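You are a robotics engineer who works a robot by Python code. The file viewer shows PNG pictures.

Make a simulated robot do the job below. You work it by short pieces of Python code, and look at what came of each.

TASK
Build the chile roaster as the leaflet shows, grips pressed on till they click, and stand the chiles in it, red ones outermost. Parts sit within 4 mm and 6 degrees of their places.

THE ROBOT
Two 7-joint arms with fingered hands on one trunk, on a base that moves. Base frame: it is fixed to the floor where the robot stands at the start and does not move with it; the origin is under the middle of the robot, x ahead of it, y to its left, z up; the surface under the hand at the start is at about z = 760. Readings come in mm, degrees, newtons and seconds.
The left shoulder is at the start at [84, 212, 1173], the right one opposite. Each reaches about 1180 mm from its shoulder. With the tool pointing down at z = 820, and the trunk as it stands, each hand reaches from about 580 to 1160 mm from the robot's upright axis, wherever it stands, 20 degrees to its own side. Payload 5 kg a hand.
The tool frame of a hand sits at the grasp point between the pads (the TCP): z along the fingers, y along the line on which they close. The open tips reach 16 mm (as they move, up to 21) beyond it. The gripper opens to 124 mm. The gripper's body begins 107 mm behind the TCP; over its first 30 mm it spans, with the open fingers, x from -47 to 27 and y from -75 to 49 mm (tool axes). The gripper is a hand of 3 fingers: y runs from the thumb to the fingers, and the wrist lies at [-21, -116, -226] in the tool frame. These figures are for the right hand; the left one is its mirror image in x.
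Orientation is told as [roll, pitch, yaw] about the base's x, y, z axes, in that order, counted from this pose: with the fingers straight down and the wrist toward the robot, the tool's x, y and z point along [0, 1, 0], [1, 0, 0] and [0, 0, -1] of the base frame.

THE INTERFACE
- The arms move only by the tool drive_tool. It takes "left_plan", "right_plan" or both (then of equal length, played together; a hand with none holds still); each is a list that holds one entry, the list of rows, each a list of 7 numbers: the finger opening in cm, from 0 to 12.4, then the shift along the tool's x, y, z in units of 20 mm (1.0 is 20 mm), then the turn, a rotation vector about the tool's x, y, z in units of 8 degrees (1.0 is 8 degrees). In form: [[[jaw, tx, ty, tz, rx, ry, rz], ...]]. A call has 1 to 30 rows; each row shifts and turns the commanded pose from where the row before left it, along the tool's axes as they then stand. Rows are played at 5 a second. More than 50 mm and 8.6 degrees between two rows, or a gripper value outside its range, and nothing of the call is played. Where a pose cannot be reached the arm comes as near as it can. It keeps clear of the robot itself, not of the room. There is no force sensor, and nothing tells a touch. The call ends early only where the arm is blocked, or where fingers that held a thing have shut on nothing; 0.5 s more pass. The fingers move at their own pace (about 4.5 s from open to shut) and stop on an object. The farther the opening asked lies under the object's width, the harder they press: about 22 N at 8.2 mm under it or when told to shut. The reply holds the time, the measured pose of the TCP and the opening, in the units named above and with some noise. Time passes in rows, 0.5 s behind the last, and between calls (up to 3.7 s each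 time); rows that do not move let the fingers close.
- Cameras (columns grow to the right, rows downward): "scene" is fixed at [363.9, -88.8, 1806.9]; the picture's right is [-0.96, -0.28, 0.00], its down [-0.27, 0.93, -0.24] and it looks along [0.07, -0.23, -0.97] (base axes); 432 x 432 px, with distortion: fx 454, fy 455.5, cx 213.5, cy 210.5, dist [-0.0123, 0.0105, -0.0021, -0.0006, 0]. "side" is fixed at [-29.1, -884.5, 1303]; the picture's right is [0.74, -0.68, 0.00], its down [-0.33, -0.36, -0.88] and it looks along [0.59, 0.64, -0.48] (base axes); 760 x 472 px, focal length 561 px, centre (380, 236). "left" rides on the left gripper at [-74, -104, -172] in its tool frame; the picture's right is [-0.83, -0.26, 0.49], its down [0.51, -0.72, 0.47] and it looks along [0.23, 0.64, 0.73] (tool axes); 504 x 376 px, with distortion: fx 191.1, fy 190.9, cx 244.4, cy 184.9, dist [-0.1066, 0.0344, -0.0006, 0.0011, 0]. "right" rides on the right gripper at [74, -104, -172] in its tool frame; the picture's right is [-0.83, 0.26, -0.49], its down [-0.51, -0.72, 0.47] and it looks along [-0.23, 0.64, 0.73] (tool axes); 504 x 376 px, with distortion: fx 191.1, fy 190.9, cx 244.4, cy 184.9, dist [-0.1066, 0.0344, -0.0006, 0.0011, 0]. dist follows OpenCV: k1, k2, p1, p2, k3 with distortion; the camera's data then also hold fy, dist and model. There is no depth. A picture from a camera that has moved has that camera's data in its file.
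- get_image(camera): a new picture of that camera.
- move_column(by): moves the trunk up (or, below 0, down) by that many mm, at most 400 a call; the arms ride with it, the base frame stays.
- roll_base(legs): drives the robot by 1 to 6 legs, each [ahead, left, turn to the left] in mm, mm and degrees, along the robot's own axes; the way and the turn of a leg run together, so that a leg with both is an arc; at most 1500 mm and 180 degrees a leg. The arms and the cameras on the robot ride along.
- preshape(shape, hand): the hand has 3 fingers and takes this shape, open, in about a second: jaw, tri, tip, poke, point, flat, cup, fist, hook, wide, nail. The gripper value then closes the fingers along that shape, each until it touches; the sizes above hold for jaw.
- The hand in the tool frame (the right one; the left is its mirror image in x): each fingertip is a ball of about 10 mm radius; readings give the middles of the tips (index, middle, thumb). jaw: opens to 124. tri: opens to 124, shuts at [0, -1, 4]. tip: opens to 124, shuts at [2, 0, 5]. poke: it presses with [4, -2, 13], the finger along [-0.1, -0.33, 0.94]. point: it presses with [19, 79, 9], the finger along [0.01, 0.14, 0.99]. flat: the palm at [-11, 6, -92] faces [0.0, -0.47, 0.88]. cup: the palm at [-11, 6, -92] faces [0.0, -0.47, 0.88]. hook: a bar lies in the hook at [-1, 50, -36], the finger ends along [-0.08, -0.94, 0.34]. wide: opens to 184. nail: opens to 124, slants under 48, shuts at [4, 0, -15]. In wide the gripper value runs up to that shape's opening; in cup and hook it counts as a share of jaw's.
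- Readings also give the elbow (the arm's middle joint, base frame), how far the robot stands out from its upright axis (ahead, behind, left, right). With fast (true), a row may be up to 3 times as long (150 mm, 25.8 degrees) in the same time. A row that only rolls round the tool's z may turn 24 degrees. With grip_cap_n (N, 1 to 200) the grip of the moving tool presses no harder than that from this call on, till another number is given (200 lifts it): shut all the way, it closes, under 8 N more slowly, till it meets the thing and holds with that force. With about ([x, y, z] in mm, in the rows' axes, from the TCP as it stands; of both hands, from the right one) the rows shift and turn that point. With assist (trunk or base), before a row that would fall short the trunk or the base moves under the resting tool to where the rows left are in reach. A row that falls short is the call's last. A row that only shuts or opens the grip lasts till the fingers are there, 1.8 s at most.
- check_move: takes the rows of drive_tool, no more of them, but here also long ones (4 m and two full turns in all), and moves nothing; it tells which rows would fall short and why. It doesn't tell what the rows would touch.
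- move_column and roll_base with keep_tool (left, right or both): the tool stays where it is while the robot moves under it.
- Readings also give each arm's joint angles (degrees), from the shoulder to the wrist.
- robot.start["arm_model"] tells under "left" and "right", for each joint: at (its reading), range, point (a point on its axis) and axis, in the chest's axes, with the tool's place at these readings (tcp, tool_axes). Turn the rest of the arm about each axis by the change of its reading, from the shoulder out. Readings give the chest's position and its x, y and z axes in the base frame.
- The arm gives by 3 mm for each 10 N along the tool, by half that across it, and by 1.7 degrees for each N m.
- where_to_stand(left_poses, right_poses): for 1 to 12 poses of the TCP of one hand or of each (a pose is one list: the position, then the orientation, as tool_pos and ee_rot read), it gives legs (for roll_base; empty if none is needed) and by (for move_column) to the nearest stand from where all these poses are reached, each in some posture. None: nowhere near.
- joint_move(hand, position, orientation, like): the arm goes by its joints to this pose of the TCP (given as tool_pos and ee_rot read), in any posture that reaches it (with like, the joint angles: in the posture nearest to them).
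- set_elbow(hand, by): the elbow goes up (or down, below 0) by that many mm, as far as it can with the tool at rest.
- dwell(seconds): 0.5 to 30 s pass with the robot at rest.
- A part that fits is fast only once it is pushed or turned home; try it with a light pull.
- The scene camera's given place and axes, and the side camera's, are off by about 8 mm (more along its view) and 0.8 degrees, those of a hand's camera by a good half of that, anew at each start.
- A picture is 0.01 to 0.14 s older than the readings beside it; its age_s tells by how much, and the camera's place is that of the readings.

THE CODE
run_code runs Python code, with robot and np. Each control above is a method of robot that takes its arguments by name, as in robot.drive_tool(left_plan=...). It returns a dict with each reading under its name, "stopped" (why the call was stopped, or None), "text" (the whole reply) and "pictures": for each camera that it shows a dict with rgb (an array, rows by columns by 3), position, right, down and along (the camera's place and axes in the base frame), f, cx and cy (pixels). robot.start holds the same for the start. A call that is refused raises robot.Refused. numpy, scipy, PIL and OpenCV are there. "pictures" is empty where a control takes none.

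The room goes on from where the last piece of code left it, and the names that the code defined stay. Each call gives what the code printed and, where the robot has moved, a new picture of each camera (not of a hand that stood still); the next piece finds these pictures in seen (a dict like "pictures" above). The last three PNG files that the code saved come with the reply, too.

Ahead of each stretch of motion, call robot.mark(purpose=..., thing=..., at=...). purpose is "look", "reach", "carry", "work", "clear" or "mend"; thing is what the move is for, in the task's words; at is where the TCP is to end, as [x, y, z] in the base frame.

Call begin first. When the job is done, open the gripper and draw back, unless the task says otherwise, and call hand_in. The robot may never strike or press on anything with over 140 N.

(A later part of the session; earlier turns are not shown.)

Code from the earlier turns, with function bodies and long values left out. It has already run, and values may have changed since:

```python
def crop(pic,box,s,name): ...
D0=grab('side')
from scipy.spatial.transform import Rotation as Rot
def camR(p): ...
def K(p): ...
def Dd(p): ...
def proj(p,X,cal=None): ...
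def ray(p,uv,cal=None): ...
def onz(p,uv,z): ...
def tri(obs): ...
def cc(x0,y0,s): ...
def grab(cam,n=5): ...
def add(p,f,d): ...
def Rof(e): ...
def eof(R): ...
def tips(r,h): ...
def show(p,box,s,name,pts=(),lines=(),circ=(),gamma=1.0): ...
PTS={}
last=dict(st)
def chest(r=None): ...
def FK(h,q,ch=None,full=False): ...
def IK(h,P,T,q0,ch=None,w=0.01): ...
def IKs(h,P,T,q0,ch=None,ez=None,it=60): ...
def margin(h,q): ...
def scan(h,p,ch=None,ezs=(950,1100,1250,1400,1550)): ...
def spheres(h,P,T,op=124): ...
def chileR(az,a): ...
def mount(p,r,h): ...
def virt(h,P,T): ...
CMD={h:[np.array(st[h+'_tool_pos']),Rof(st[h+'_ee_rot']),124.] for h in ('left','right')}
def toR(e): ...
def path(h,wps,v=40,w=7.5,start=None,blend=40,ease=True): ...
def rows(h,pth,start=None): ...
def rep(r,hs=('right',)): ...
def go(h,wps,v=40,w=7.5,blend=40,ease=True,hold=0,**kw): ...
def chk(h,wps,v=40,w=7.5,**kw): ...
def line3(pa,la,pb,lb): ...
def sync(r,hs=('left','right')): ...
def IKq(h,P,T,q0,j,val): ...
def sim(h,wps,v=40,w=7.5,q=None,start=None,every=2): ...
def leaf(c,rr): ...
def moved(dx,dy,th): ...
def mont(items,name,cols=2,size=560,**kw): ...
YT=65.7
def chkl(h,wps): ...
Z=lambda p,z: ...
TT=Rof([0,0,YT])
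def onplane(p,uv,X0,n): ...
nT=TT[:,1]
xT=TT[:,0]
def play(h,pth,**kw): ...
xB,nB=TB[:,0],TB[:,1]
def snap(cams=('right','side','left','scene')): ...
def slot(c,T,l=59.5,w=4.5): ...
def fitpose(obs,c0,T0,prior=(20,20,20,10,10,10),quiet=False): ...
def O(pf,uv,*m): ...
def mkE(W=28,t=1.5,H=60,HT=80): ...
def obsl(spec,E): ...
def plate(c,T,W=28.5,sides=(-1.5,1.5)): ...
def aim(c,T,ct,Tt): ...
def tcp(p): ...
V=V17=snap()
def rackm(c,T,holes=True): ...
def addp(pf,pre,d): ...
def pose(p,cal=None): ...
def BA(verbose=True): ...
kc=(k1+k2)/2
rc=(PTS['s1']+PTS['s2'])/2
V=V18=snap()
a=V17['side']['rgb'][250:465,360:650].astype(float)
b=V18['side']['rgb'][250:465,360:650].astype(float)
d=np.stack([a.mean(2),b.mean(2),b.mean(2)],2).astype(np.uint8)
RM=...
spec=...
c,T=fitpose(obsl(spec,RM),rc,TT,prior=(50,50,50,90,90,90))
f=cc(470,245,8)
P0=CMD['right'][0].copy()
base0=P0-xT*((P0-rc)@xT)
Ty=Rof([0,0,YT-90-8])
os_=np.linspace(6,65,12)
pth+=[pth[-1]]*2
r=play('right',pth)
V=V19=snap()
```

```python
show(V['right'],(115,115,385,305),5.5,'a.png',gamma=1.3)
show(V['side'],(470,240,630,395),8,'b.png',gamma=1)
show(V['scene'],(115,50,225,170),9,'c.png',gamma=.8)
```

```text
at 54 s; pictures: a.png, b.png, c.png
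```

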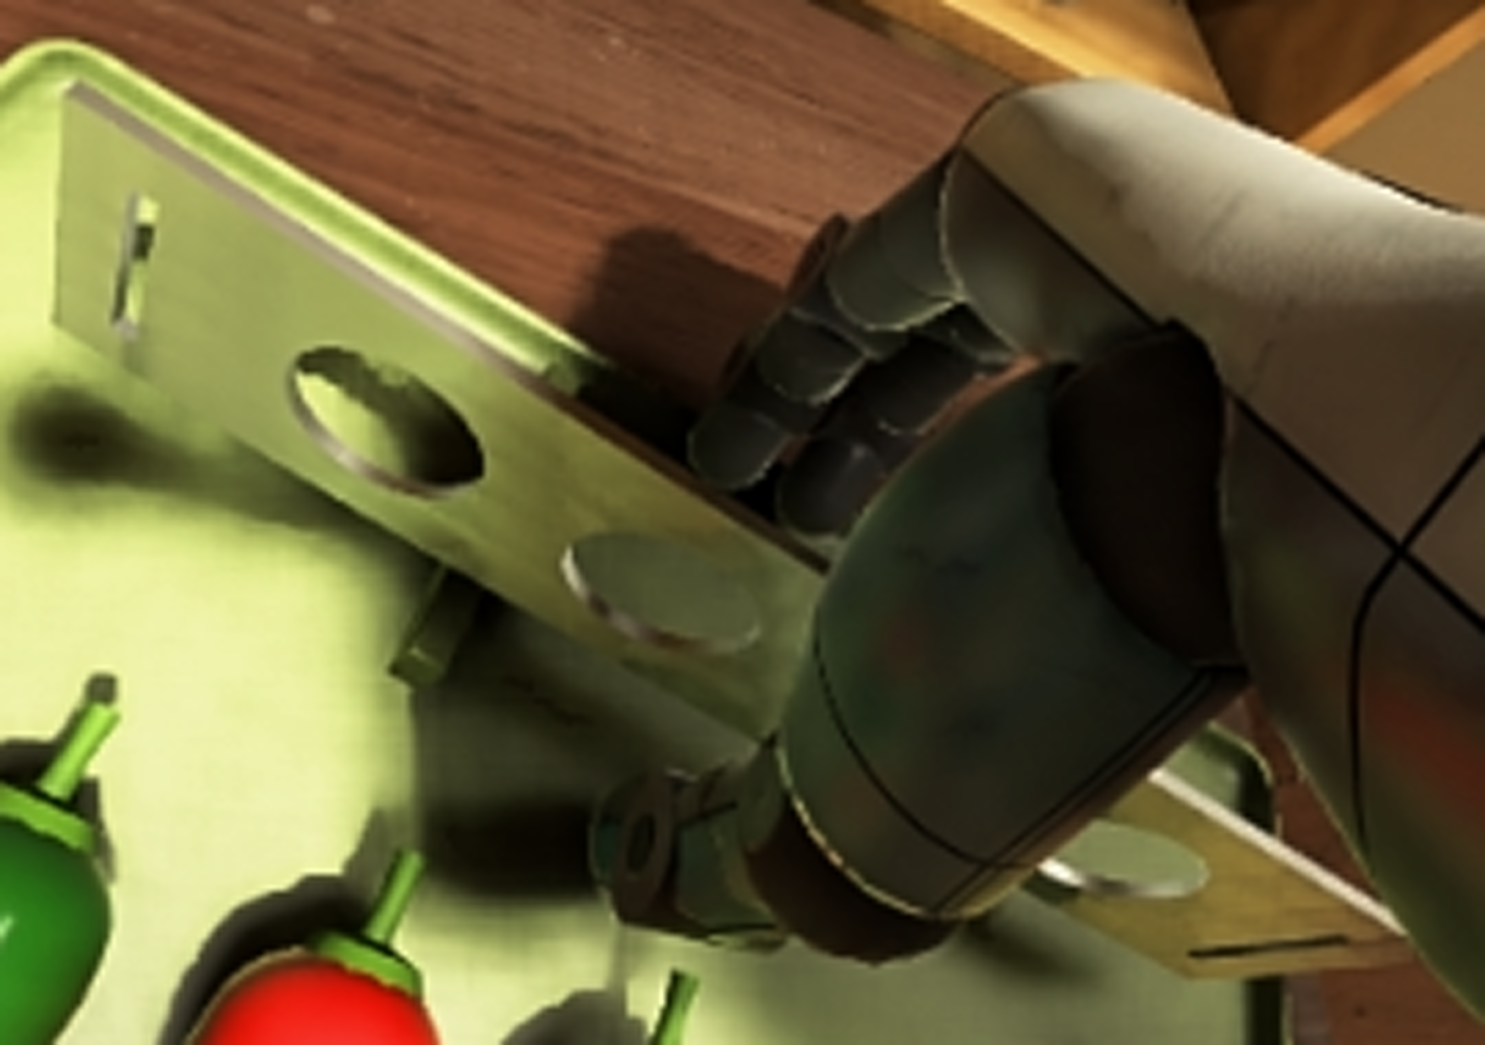

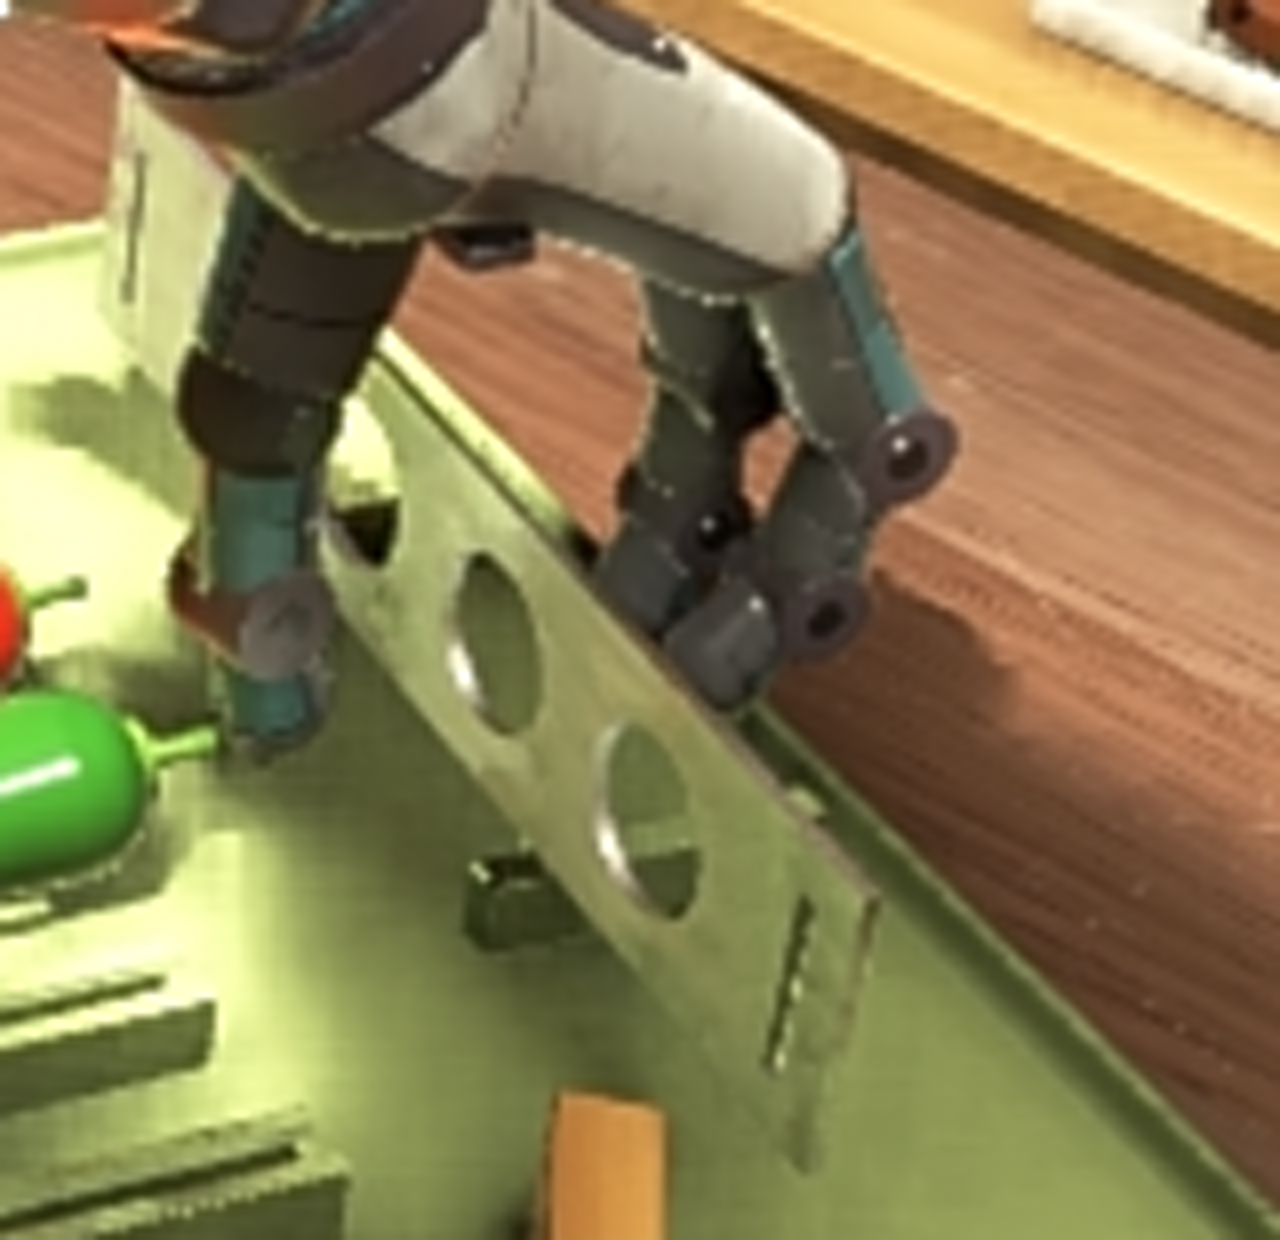

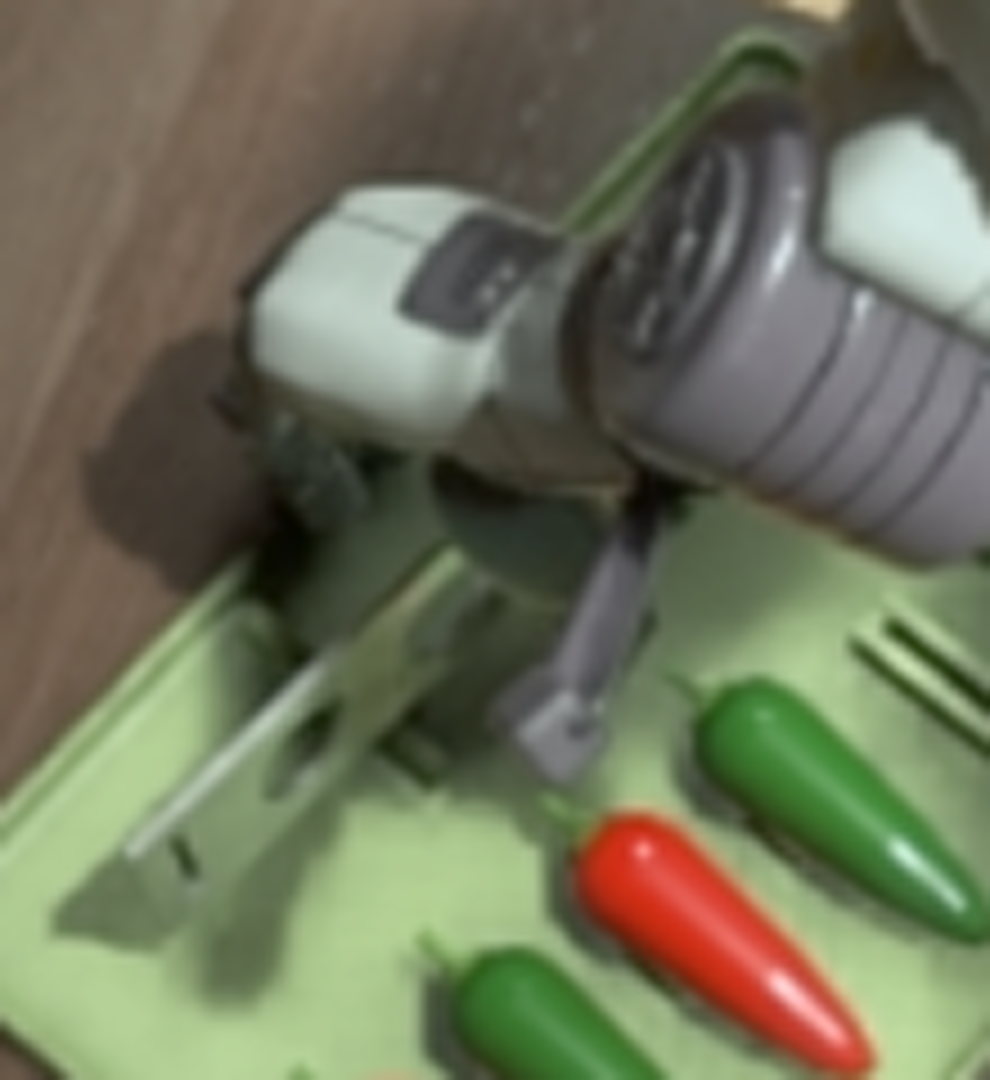

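```python
fr=(V['right'],cc(115,115,5.5));fs=(V['side'],cc(470,240,8))
spec=[(fr,dict(A=[(52,322)],B=[(64,96)],s1a=[(123,336)],s1b=[(145,198)],C=[(1192,978)],s2a=[(1188,953)],s2b=[(1350,940)],eb=[(400,308),(1300,880)])),
(fs,dict(D=[(868,905)],h3=[(494,645)],h4=[(648,820)],s2a=[(770,1072)],s2b=[(806,898)],s1a=[(128,302)],s1b=[(142,153)]))]
c0=c.copy();T00=T.copy()
c,T=fitpose(obsl(spec,RM),c0,T00,prior=(50,50,50,90,90,90))
for k in 'ABCD': print(k,TT.T@(c+T@np.array(RM[k][0])-rc))
print('tips in tray frame',(tips(last,'right')-rc)@TT)
print('rail',TT.T@(onz(fs[0],fs[1](477,872),778.2)-rc),TT.T@(onz(fs[0],fs[1](812,798),778.2)-rc),TT.T@(onz(fr[0],fr[1](422,655),778.2)-rc),TT.T@(onz(fr[0],fr[1](572,365),778.2)-rc))
print('stems',[TT.T@(onz(fr[0],fr[1](*u),782)-rc) for u in [(107,708),(410,853),(684,975)]],[TT.T@(PTS[k]-rc) for k in ('st2','st3','st4')])
```

```text
offset [ 13.74   1.67 -27.51  10.5  -31.18   3.16] +- [0.19 0.21 0.33 0.12 0.35 0.12] 
 res [ 0.2  0.1 -0.7 -0.8  0.1 -0.2 -0.6 -0.5  0.1  0.2  0.3  0.2  0.4 -0.2  0.4 -1.3 -0.4  0.1 -0.1  0.4 -0.2  0.8  0.2  1.3  0.3  0.6  0.2  0.8  0.4  0.1]
A [ 10.21 134.18   3.31]
B [ 10.9  134.27 -54.68]
C [  22.1  -135.56    3.01]
D [  22.78 -135.47  -54.98]
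tips in tray frame [[-42.8    9.88   0.93]
 [-42.1  -13.42  -0.53]
 [ 42.8    2.08  -0.91]]
rail [ 31.64 -50.93   3.02] [-37.98 -51.83   3.02] [31.38 52.47  3.02] [-39.5   50.92   3.02]
stems [array([61.79, 90.89, -0.78]), array([61.95, 41.44, -0.78]), array([62.23, -8.95, -0.78])] [array([65.4 , 91.79, -0.79]), array([65.27, 42.17, -0.76]), array([65.45, -8.28, -0.65])]
at 54 s; pictures: none, as the robot has not moved
```

```python
def TP(x,z,n=1.5): return Z(rc+x*xT+n*nT,z)
robot.mark(purpose='mend',thing='rack of the chile roaster',at=[float(x) for x in TP(-16,787.5)])
Ty=Rof([0,0,YT-90-2])
key=[(0,790,62),(1,797,56),(3,804,50),(5,811,44),(7,817,38),(9,822,32),(10,825,26),(11,826,20),(9,826,20),(5,825,20),(1,823,20),(-0.5,820,20),(-1.5,816,25),(-3,811,31),(-4.5,806,36.5),(-6.5,800.5,42),(-7.5,795,46),(-8.5,790.5,50),(-10.5,788,54),(-12.5,787.5,58),(-14.5,787.5,62),(-16.5,787.5,66),(-16.5,787.5,66)]
r=play('right',[(TP(x,z),Ty,o) for x,z,o in key])
V=V20=snap()
_=mont([(V['right'],rc+20*nT,125,.8),(V['side'],rc+[0,0,15],75,.8)],'a.png',2,780,lines=rackm(rc-16*xT,TT,False),circ=[(X,10) for X in tips(r,'right')])
show(V['right'],(100,135,350,315),6,'b.png',gamma=.9)
```

```text
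t 58.7 stopped: None chest [-5.0, -56.2, 1293.8]
right [628.0, -545.1, 795.8] [0.0, 0.5, -26.2] open 68.5 q [28.8, 100.6, -53.0, 113.0, 25.5, -42.4, 110.5] elb [275.1, -688.6, 1348.3] tips [[8.1, 42.5, 5.1], [-15.4, 43.2, 5.1], [0.6, -46.4, 3.4]] | err [ 4.24 -0.48  8.3 ]
at 59 s; pictures: scene, right, side, a.png, b.png
```

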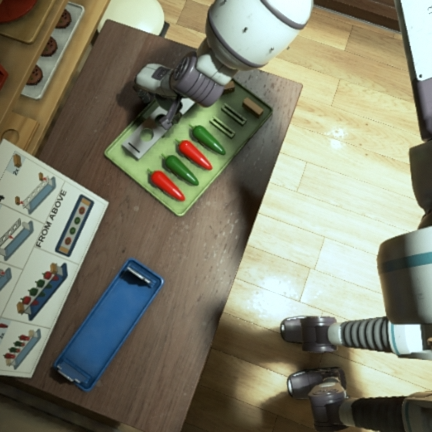

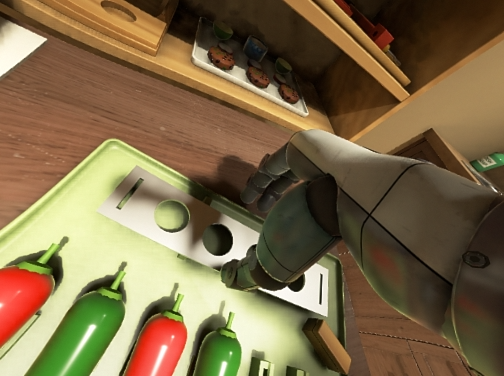

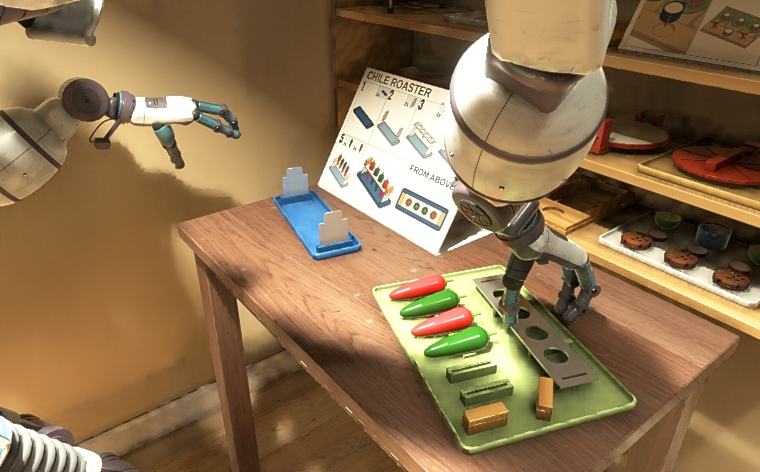

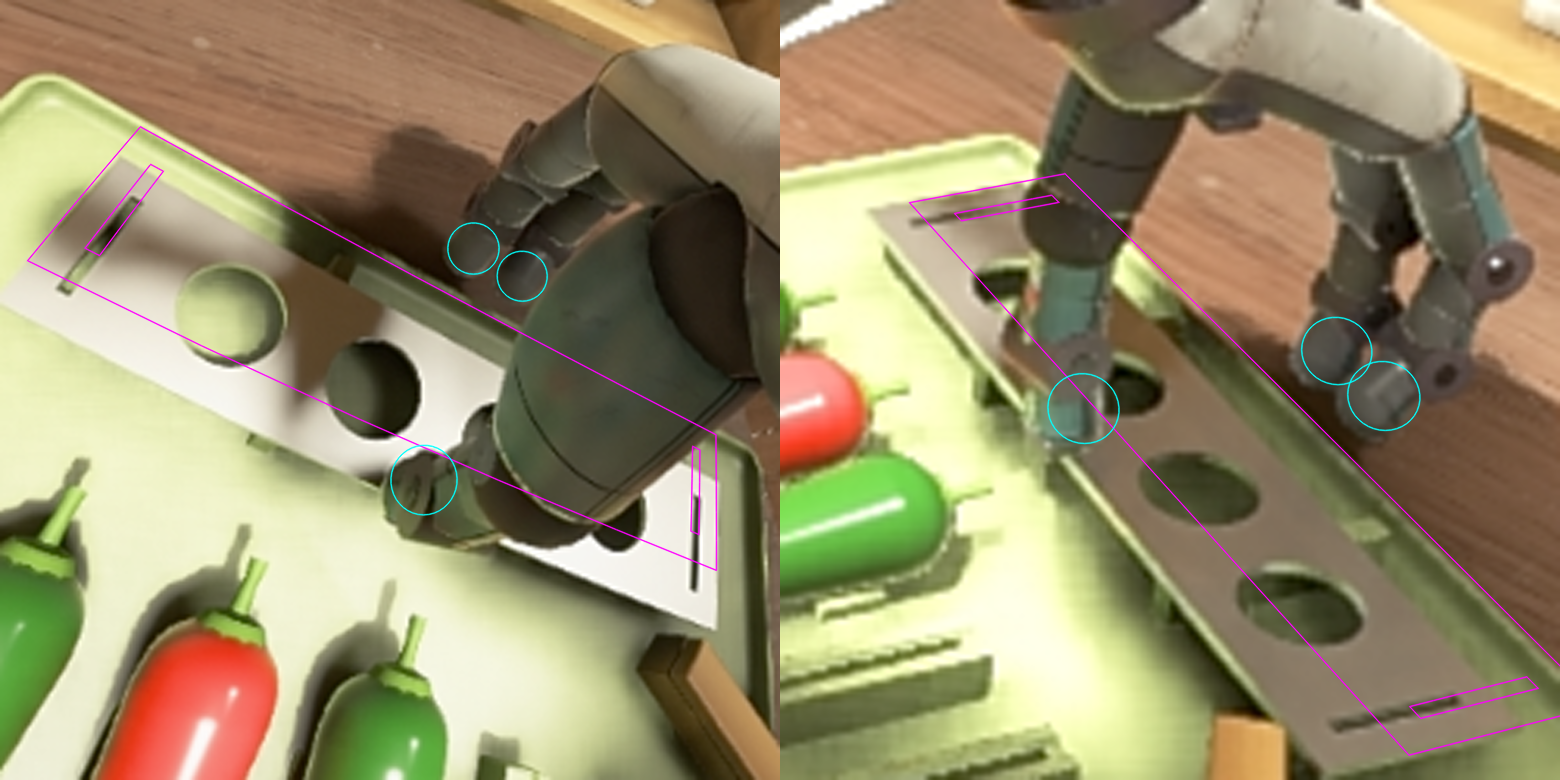

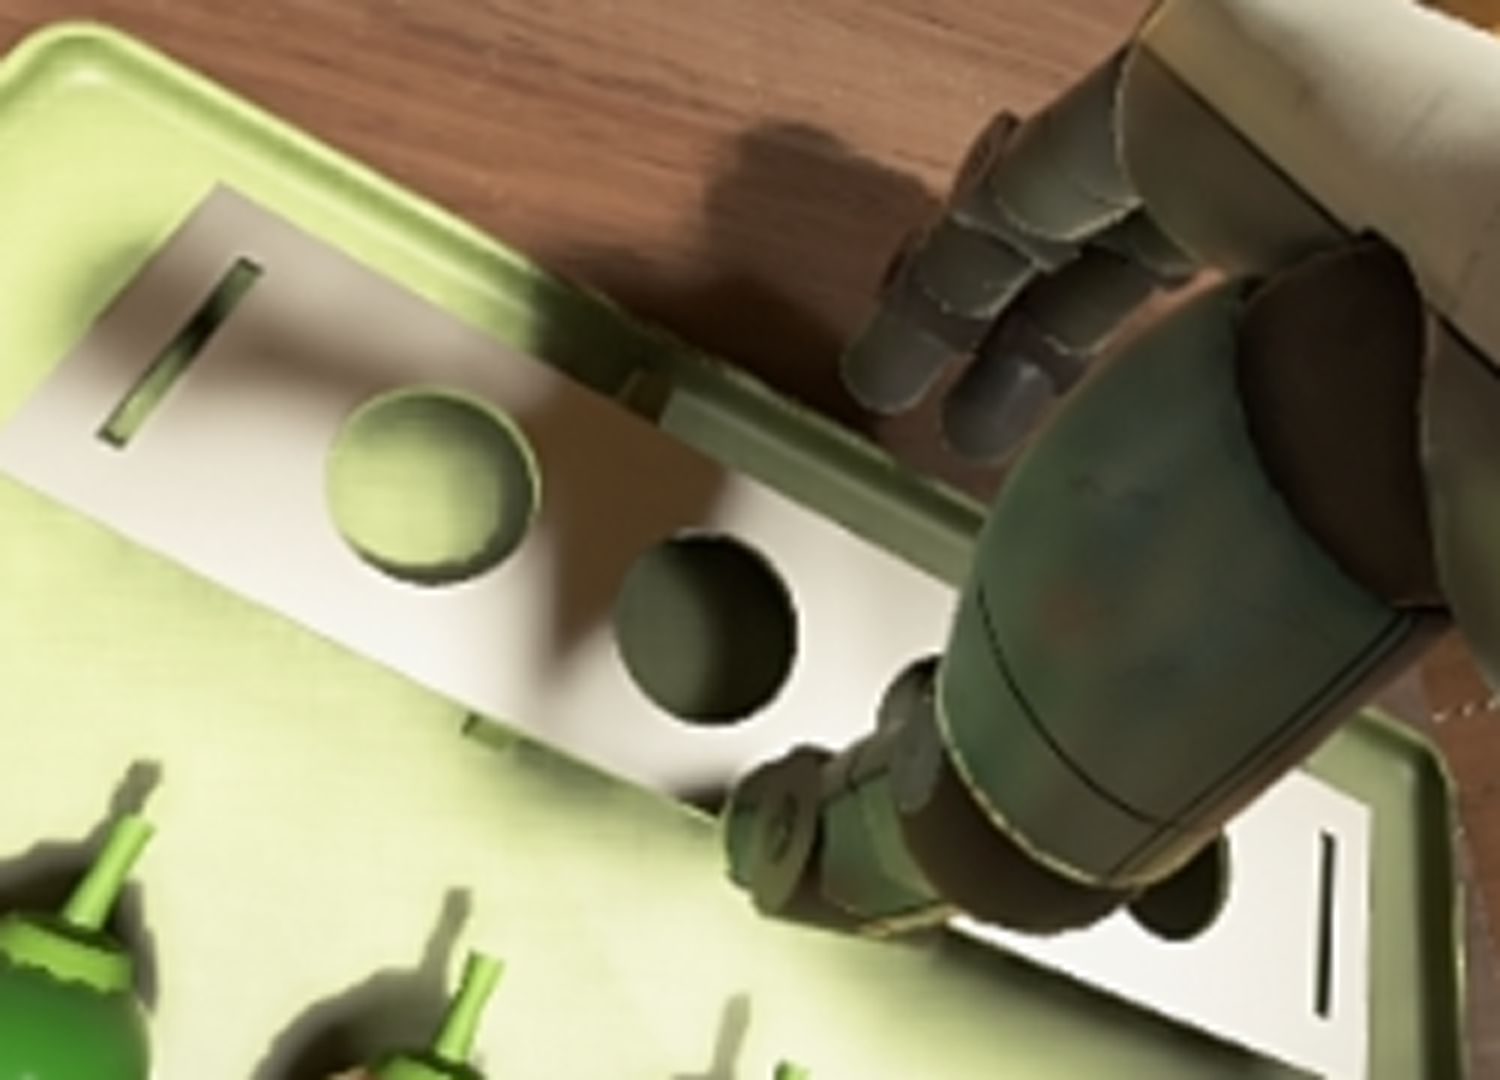

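```python
fr=(V['right'],cc(100,135,6))
spec=[(fr,dict(B=[(219,181)],s1a=[(108,442)],s1b=[(255,261)],h1=[(433,483)],h2=[(708,627)],s2a=[(1321,1017)],s2b=[(1329,832)],D=[(1371,806)],ea=[(200,572),(600,767),(1100,985),(1300,1072)]))]
c,T=fitpose(obsl(spec,RM),rc,TT,prior=(50,50,2,.3,.3,90))
rc2=Z(c,781.2);yr=eof(T)[2];print(rc2,yr)
T2=Rof([0,0,yr]);Tg=Rof([0,0,yr-90])@Rot.from_rotvec([np.radians(-1.3),0,0]).as_matrix();print(Tg[:,1])
G=Z(rc2+1.5*T2[:,1]-0.5*T2[:,0],782.3)
robot.mark(purpose='reach',thing='rack of the chile roaster',at=[float(x) for x in G])
P0=CMD['right'][0]
pth=path('right',[(Z(P0,801),None,66),(Z(G,801),Tg,66),(G,None,66)],v=[7,9,6],blend=20)
pth+=[(G,Tg,66),(G,Tg,55),(G,Tg,55)]
r=play('right',pth,grip_cap_n=8)
V=V21=snap()
_=mont([(V['right'],rc+20*nT,125,.8),(V['side'],rc+[0,0,15],50,.8)],'a.png',2,780,lines=rackm(rc2,T2,False),circ=[(X,10) for X in tips(r,'right')])
```

```text
offset [ 1.87 -0.35 -0.01  0.15 -0.08  1.78] +- [0.19 0.21 0.39 0.19 0.28 0.1 ] 
 res [ 0.1 -0.  -0.4  0.4 -0.1  0.1  0.2 -0.1  0.2 -0.4 -0.1  0.4 -0.1  0.1 -0.2  0.5 -0.1 -0.2  0.  -0.7]
[ 606.25 -538.75  781.2 ] 63.91978307010852
[ 0.9  -0.44  0.02]
t 63.1 stopped: None chest [-3.9, -58.4, 1293.8]
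right [609.2, -536.5, 783.2] [0.3, -1.3, -26.3] open 54.0 q [29.2, 100.2, -56.2, 115.5, 18.1, -44.9, 117.3] elb [273.7, -690.7, 1343.1] tips [[7.2, 36.4, 4.5], [-14.3, 37.6, 5.2], [-0.1, -38.7, 4.0]] | err [1.84 1.12 0.9 ]
at 63 s; pictures: scene, right, side, a.png
```

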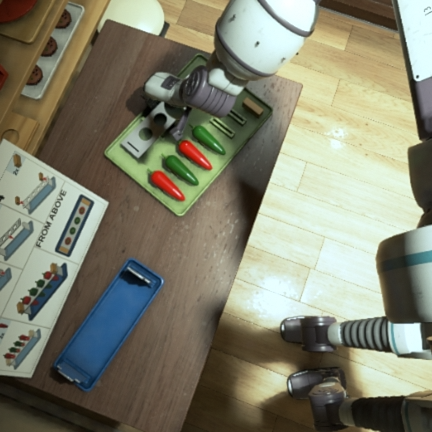

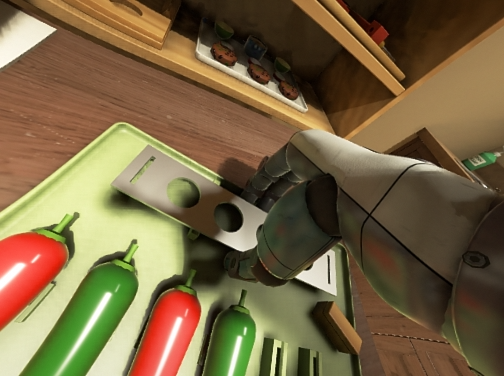

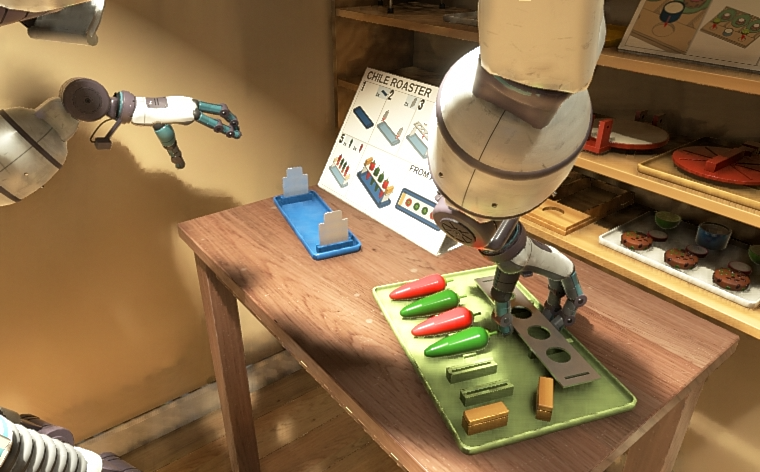

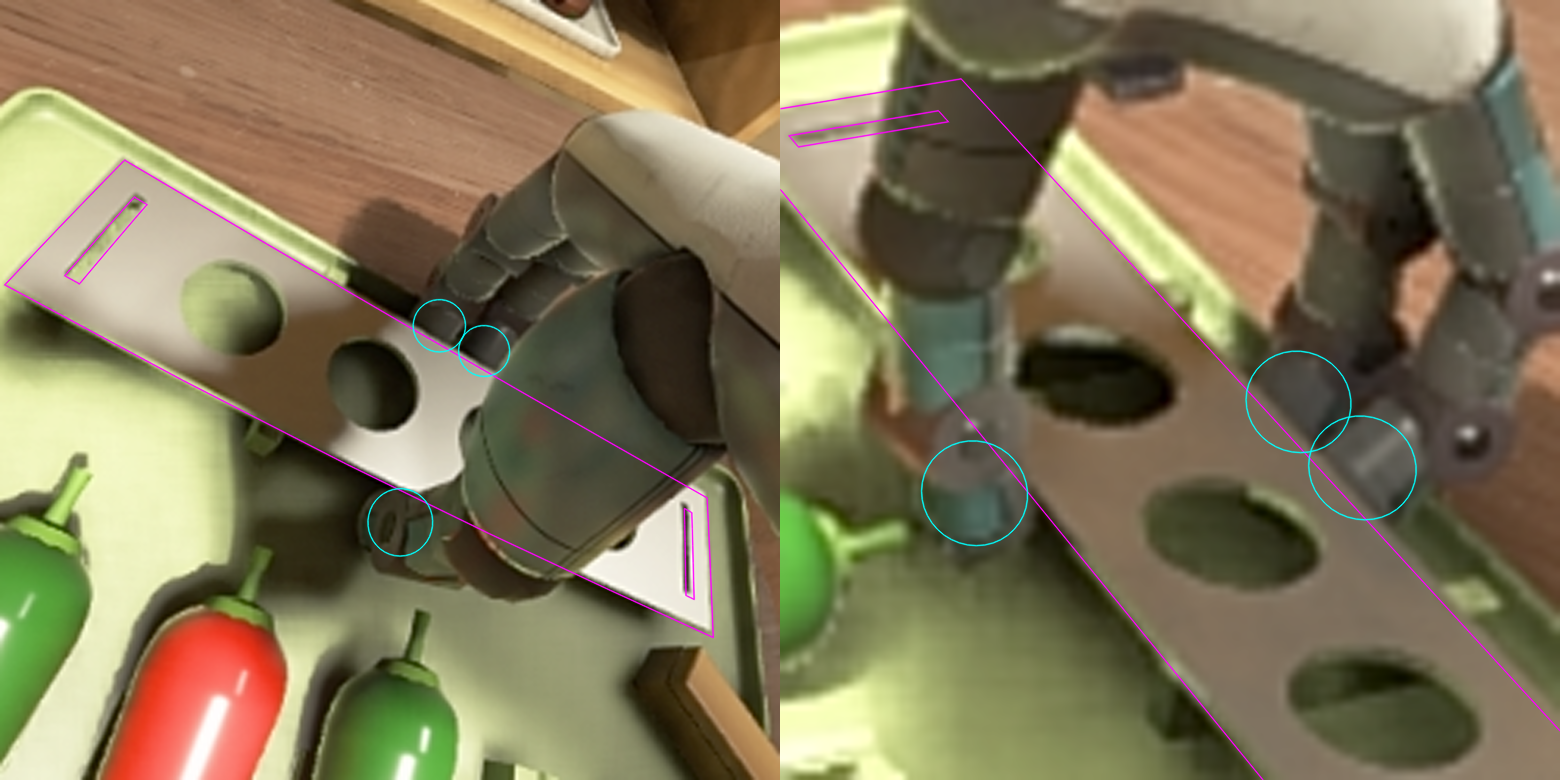

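```python
r=play('right',[(G,Tg,50.5),(G,Tg,50.5)])
V=V22=snap(('right','side'))
_=mont([(V['right'],rc+20*nT,125,.8),(V['side'],rc+[0,0,15],50,.8)],'a.png',2,780,lines=rackm(rc2,T2,False),circ=[(X,10) for X in tips(r,'right')])
def diff(a,b,box,s,name):
    x0,y0,x1,y1=box;a=a['rgb'].astype(float).mean(2);b=b['rgb'].astype(float).mean(2)
    crop((255*(np.stack([a,b,b],2)/255)**.7).astype(np.uint8),box,s,name)
diff(V21['right'],V22['right'],(100,135,350,315),6,'b.png')
```

```text
t 64.0 stopped: None chest [-4.0, -58.4, 1293.8]
right [609.0, -536.5, 783.0] [0.3, -1.2, -26.3] open 52.8 q [29.2, 100.1, -56.2, 115.5, 18.2, -44.8, 117.2] elb [273.7, -690.7, 1343.1] tips [[7.9, 34.7, 5.3], [-14.9, 36.1, 5.1], [0.3, -36.7, 2.8]] | err [1.64 1.12 0.7 ]
at 64 s; pictures: scene, side, a.png, b.png
```

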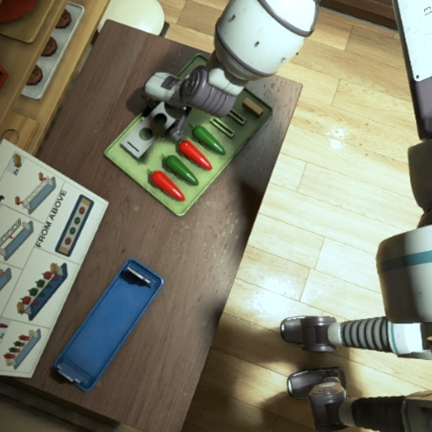

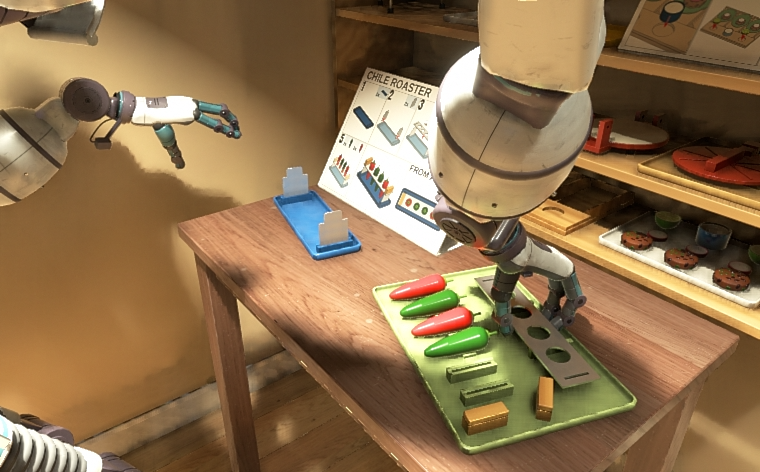

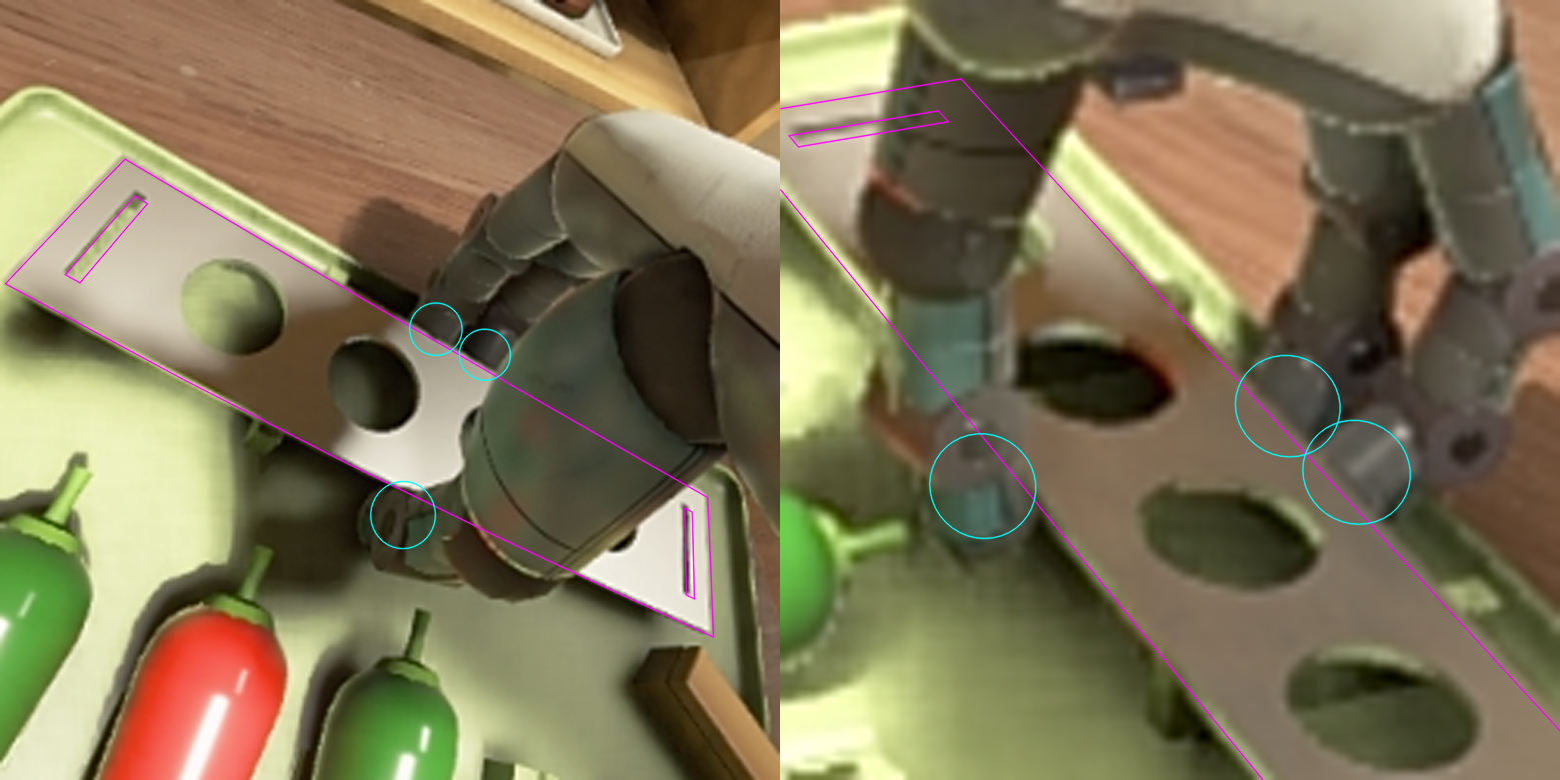

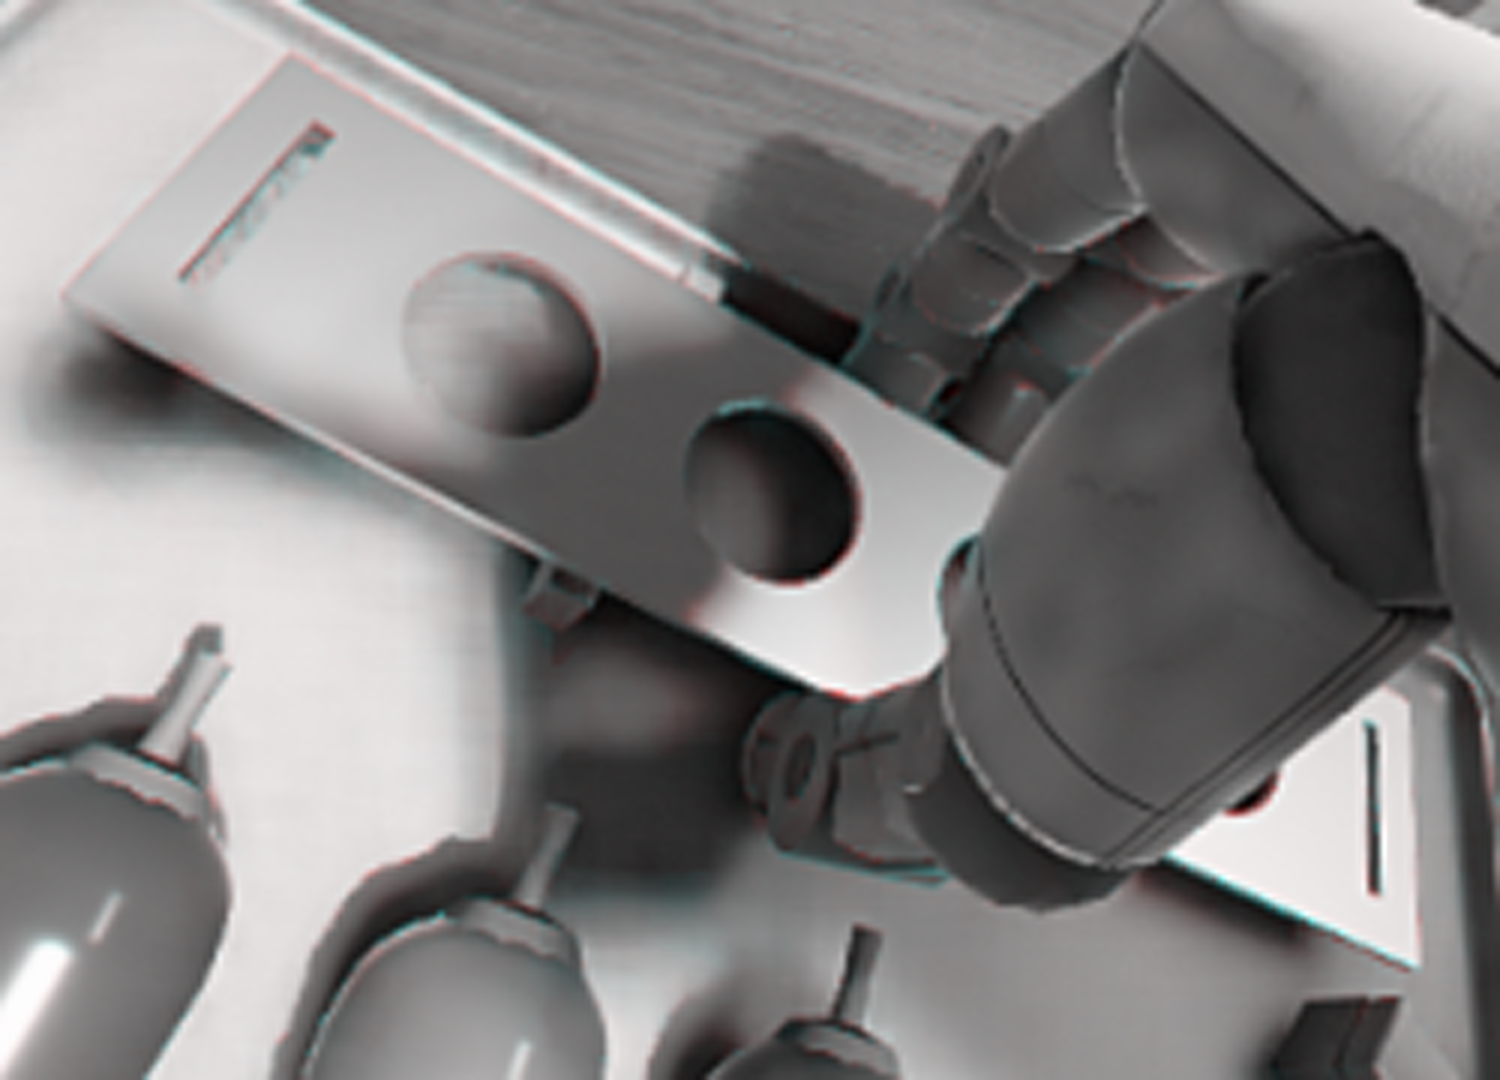

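```python
rt=Z(kc+2.95*nB+0.1*xB,826)
robot.mark(purpose='carry',thing='rack of the chile roaster',at=[float(x) for x in rt+[0,0,1]])
r=go('right',[(G+[0,0,12],None,50.5)],v=4)
V=V23=snap(('right','side'))
_=mont([(V['right'],rc+20*nT,125,.8),(V['side'],rc+[0,0,15],75,.8)],'a.png',2,780,lines=rackm(rc2+[0,0,12],T2,False),circ=[(X,10) for X in tips(r,'right')])
diff(V22['right'],V23['right'],(100,135,350,315),6,'b.png')
```

```text
t 65.3 stopped: None chest [-3.8, -58.5, 1293.8]
right [607.8, -537.8, 793.2] [0.3, -1.3, -26.3] open 52.0 q [29.4, 101.5, -56.0, 116.5, 18.9, -44.7, 117.2] elb [269.0, -691.2, 1353.3] tips [[8.4, 36.3, 4.5], [-14.6, 36.5, 4.7], [0.0, -38.0, 3.7]] | err [ 0.44 -0.18 -1.1 ]
at 65 s; pictures: scene, right, side, a.png, b.png
```

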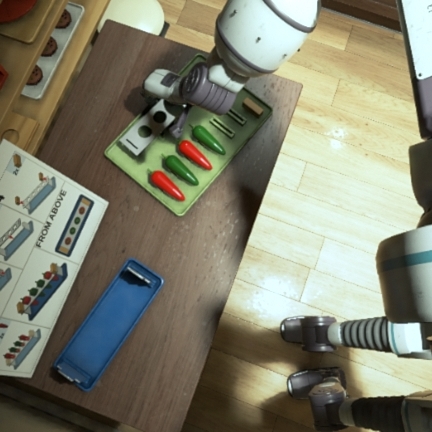

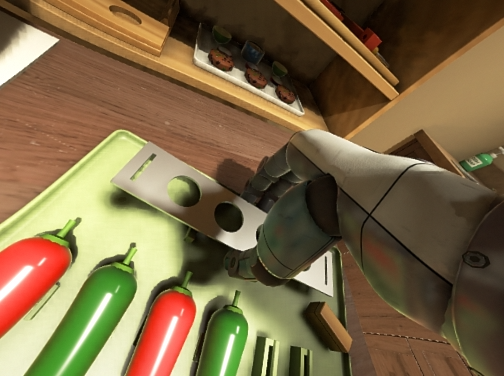

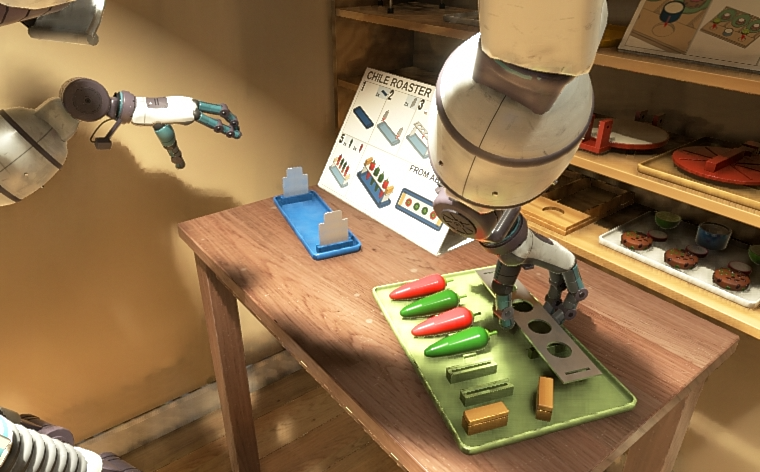

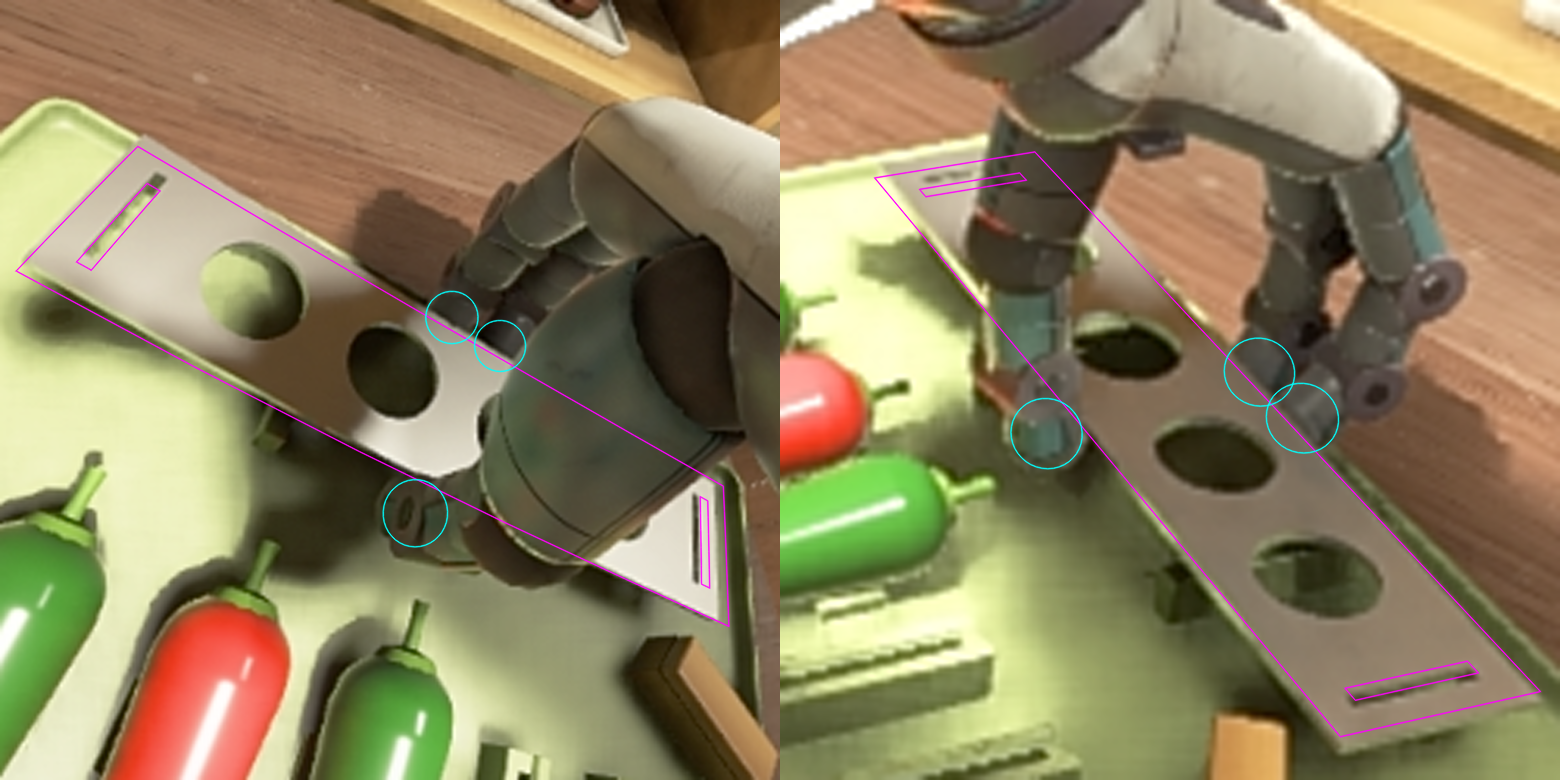

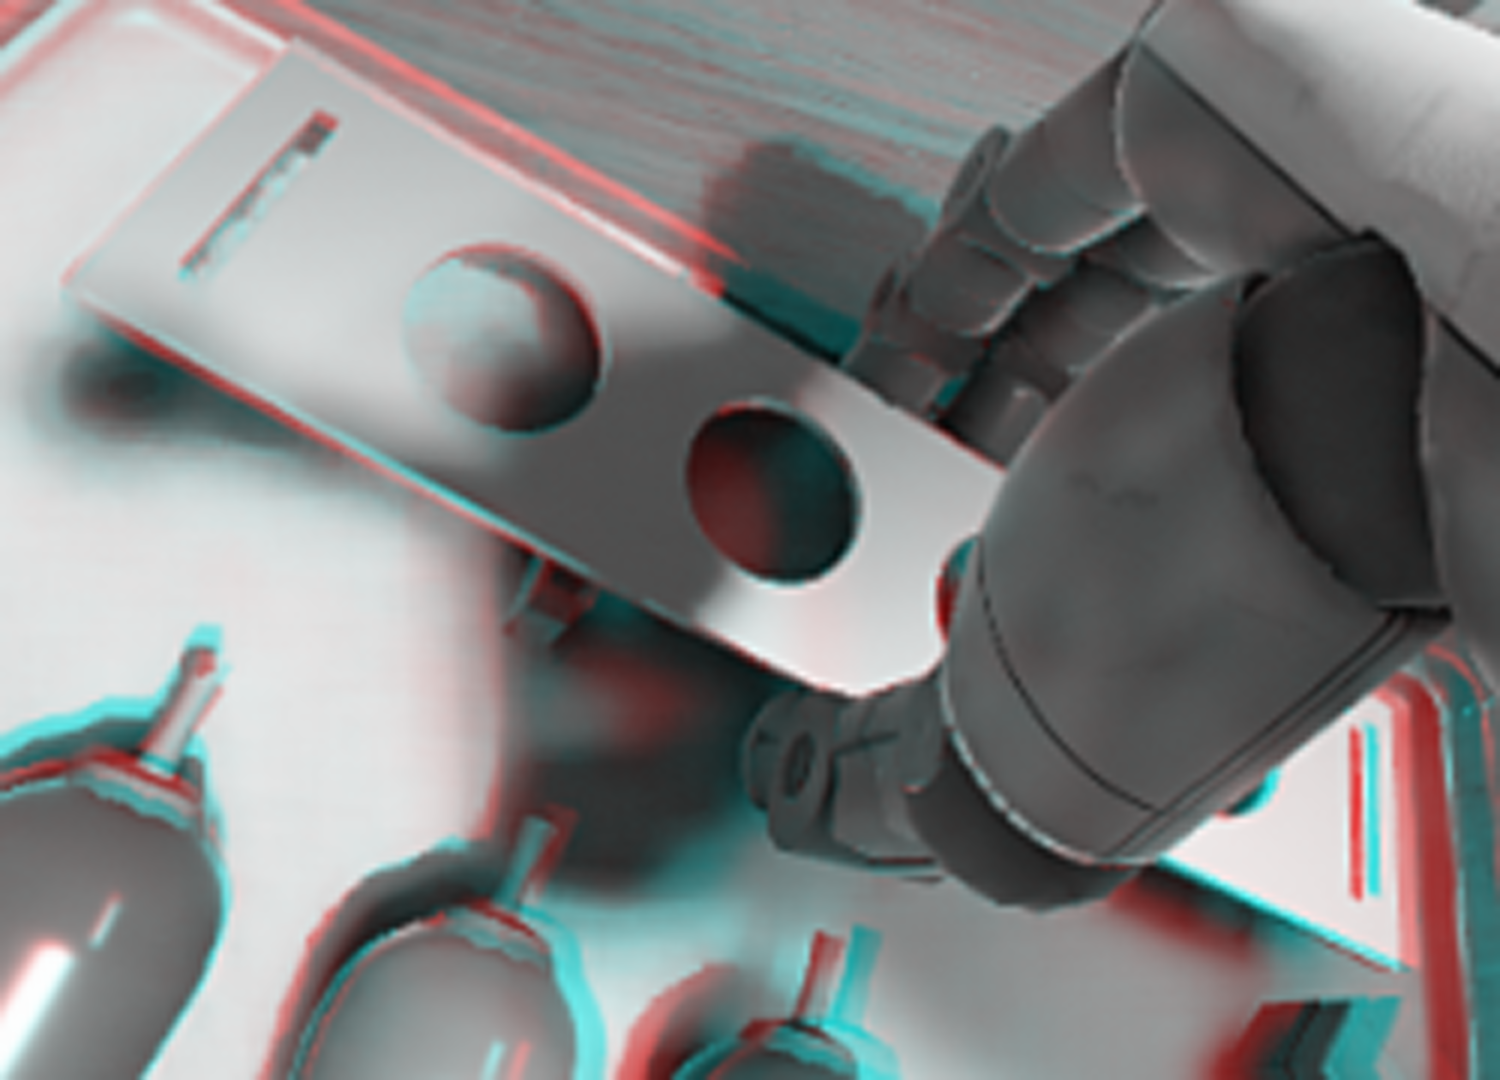

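```python
r=robot.dwell(seconds=1.5);rep(r)
V=V24=snap(('right','side'))
diff(V23['right'],V24['right'],(100,135,350,315),6,'a.png')
show(V['right'],(100,135,350,315),6,'b.png',gamma=1.2)
show(V['side'],(465,260,605,395),8,'c.png',gamma=1)
```

```text
t 66.8 stopped: None chest [-3.7, -58.5, 1293.8]
right [607.9, -538.0, 793.1] [0.3, -1.3, -26.3] open 53.3 q [29.4, 101.5, -56.0, 116.5, 18.9, -44.8, 117.2] elb [269.0, -691.2, 1353.3] tips [[8.8, 34.6, 4.6], [-14.6, 36.5, 4.7], [-0.4, -37.6, 2.3]] | err [ 0.54 -0.38 -1.2 ]
at 67 s; pictures: scene, side, a.png, b.png, c.png
```

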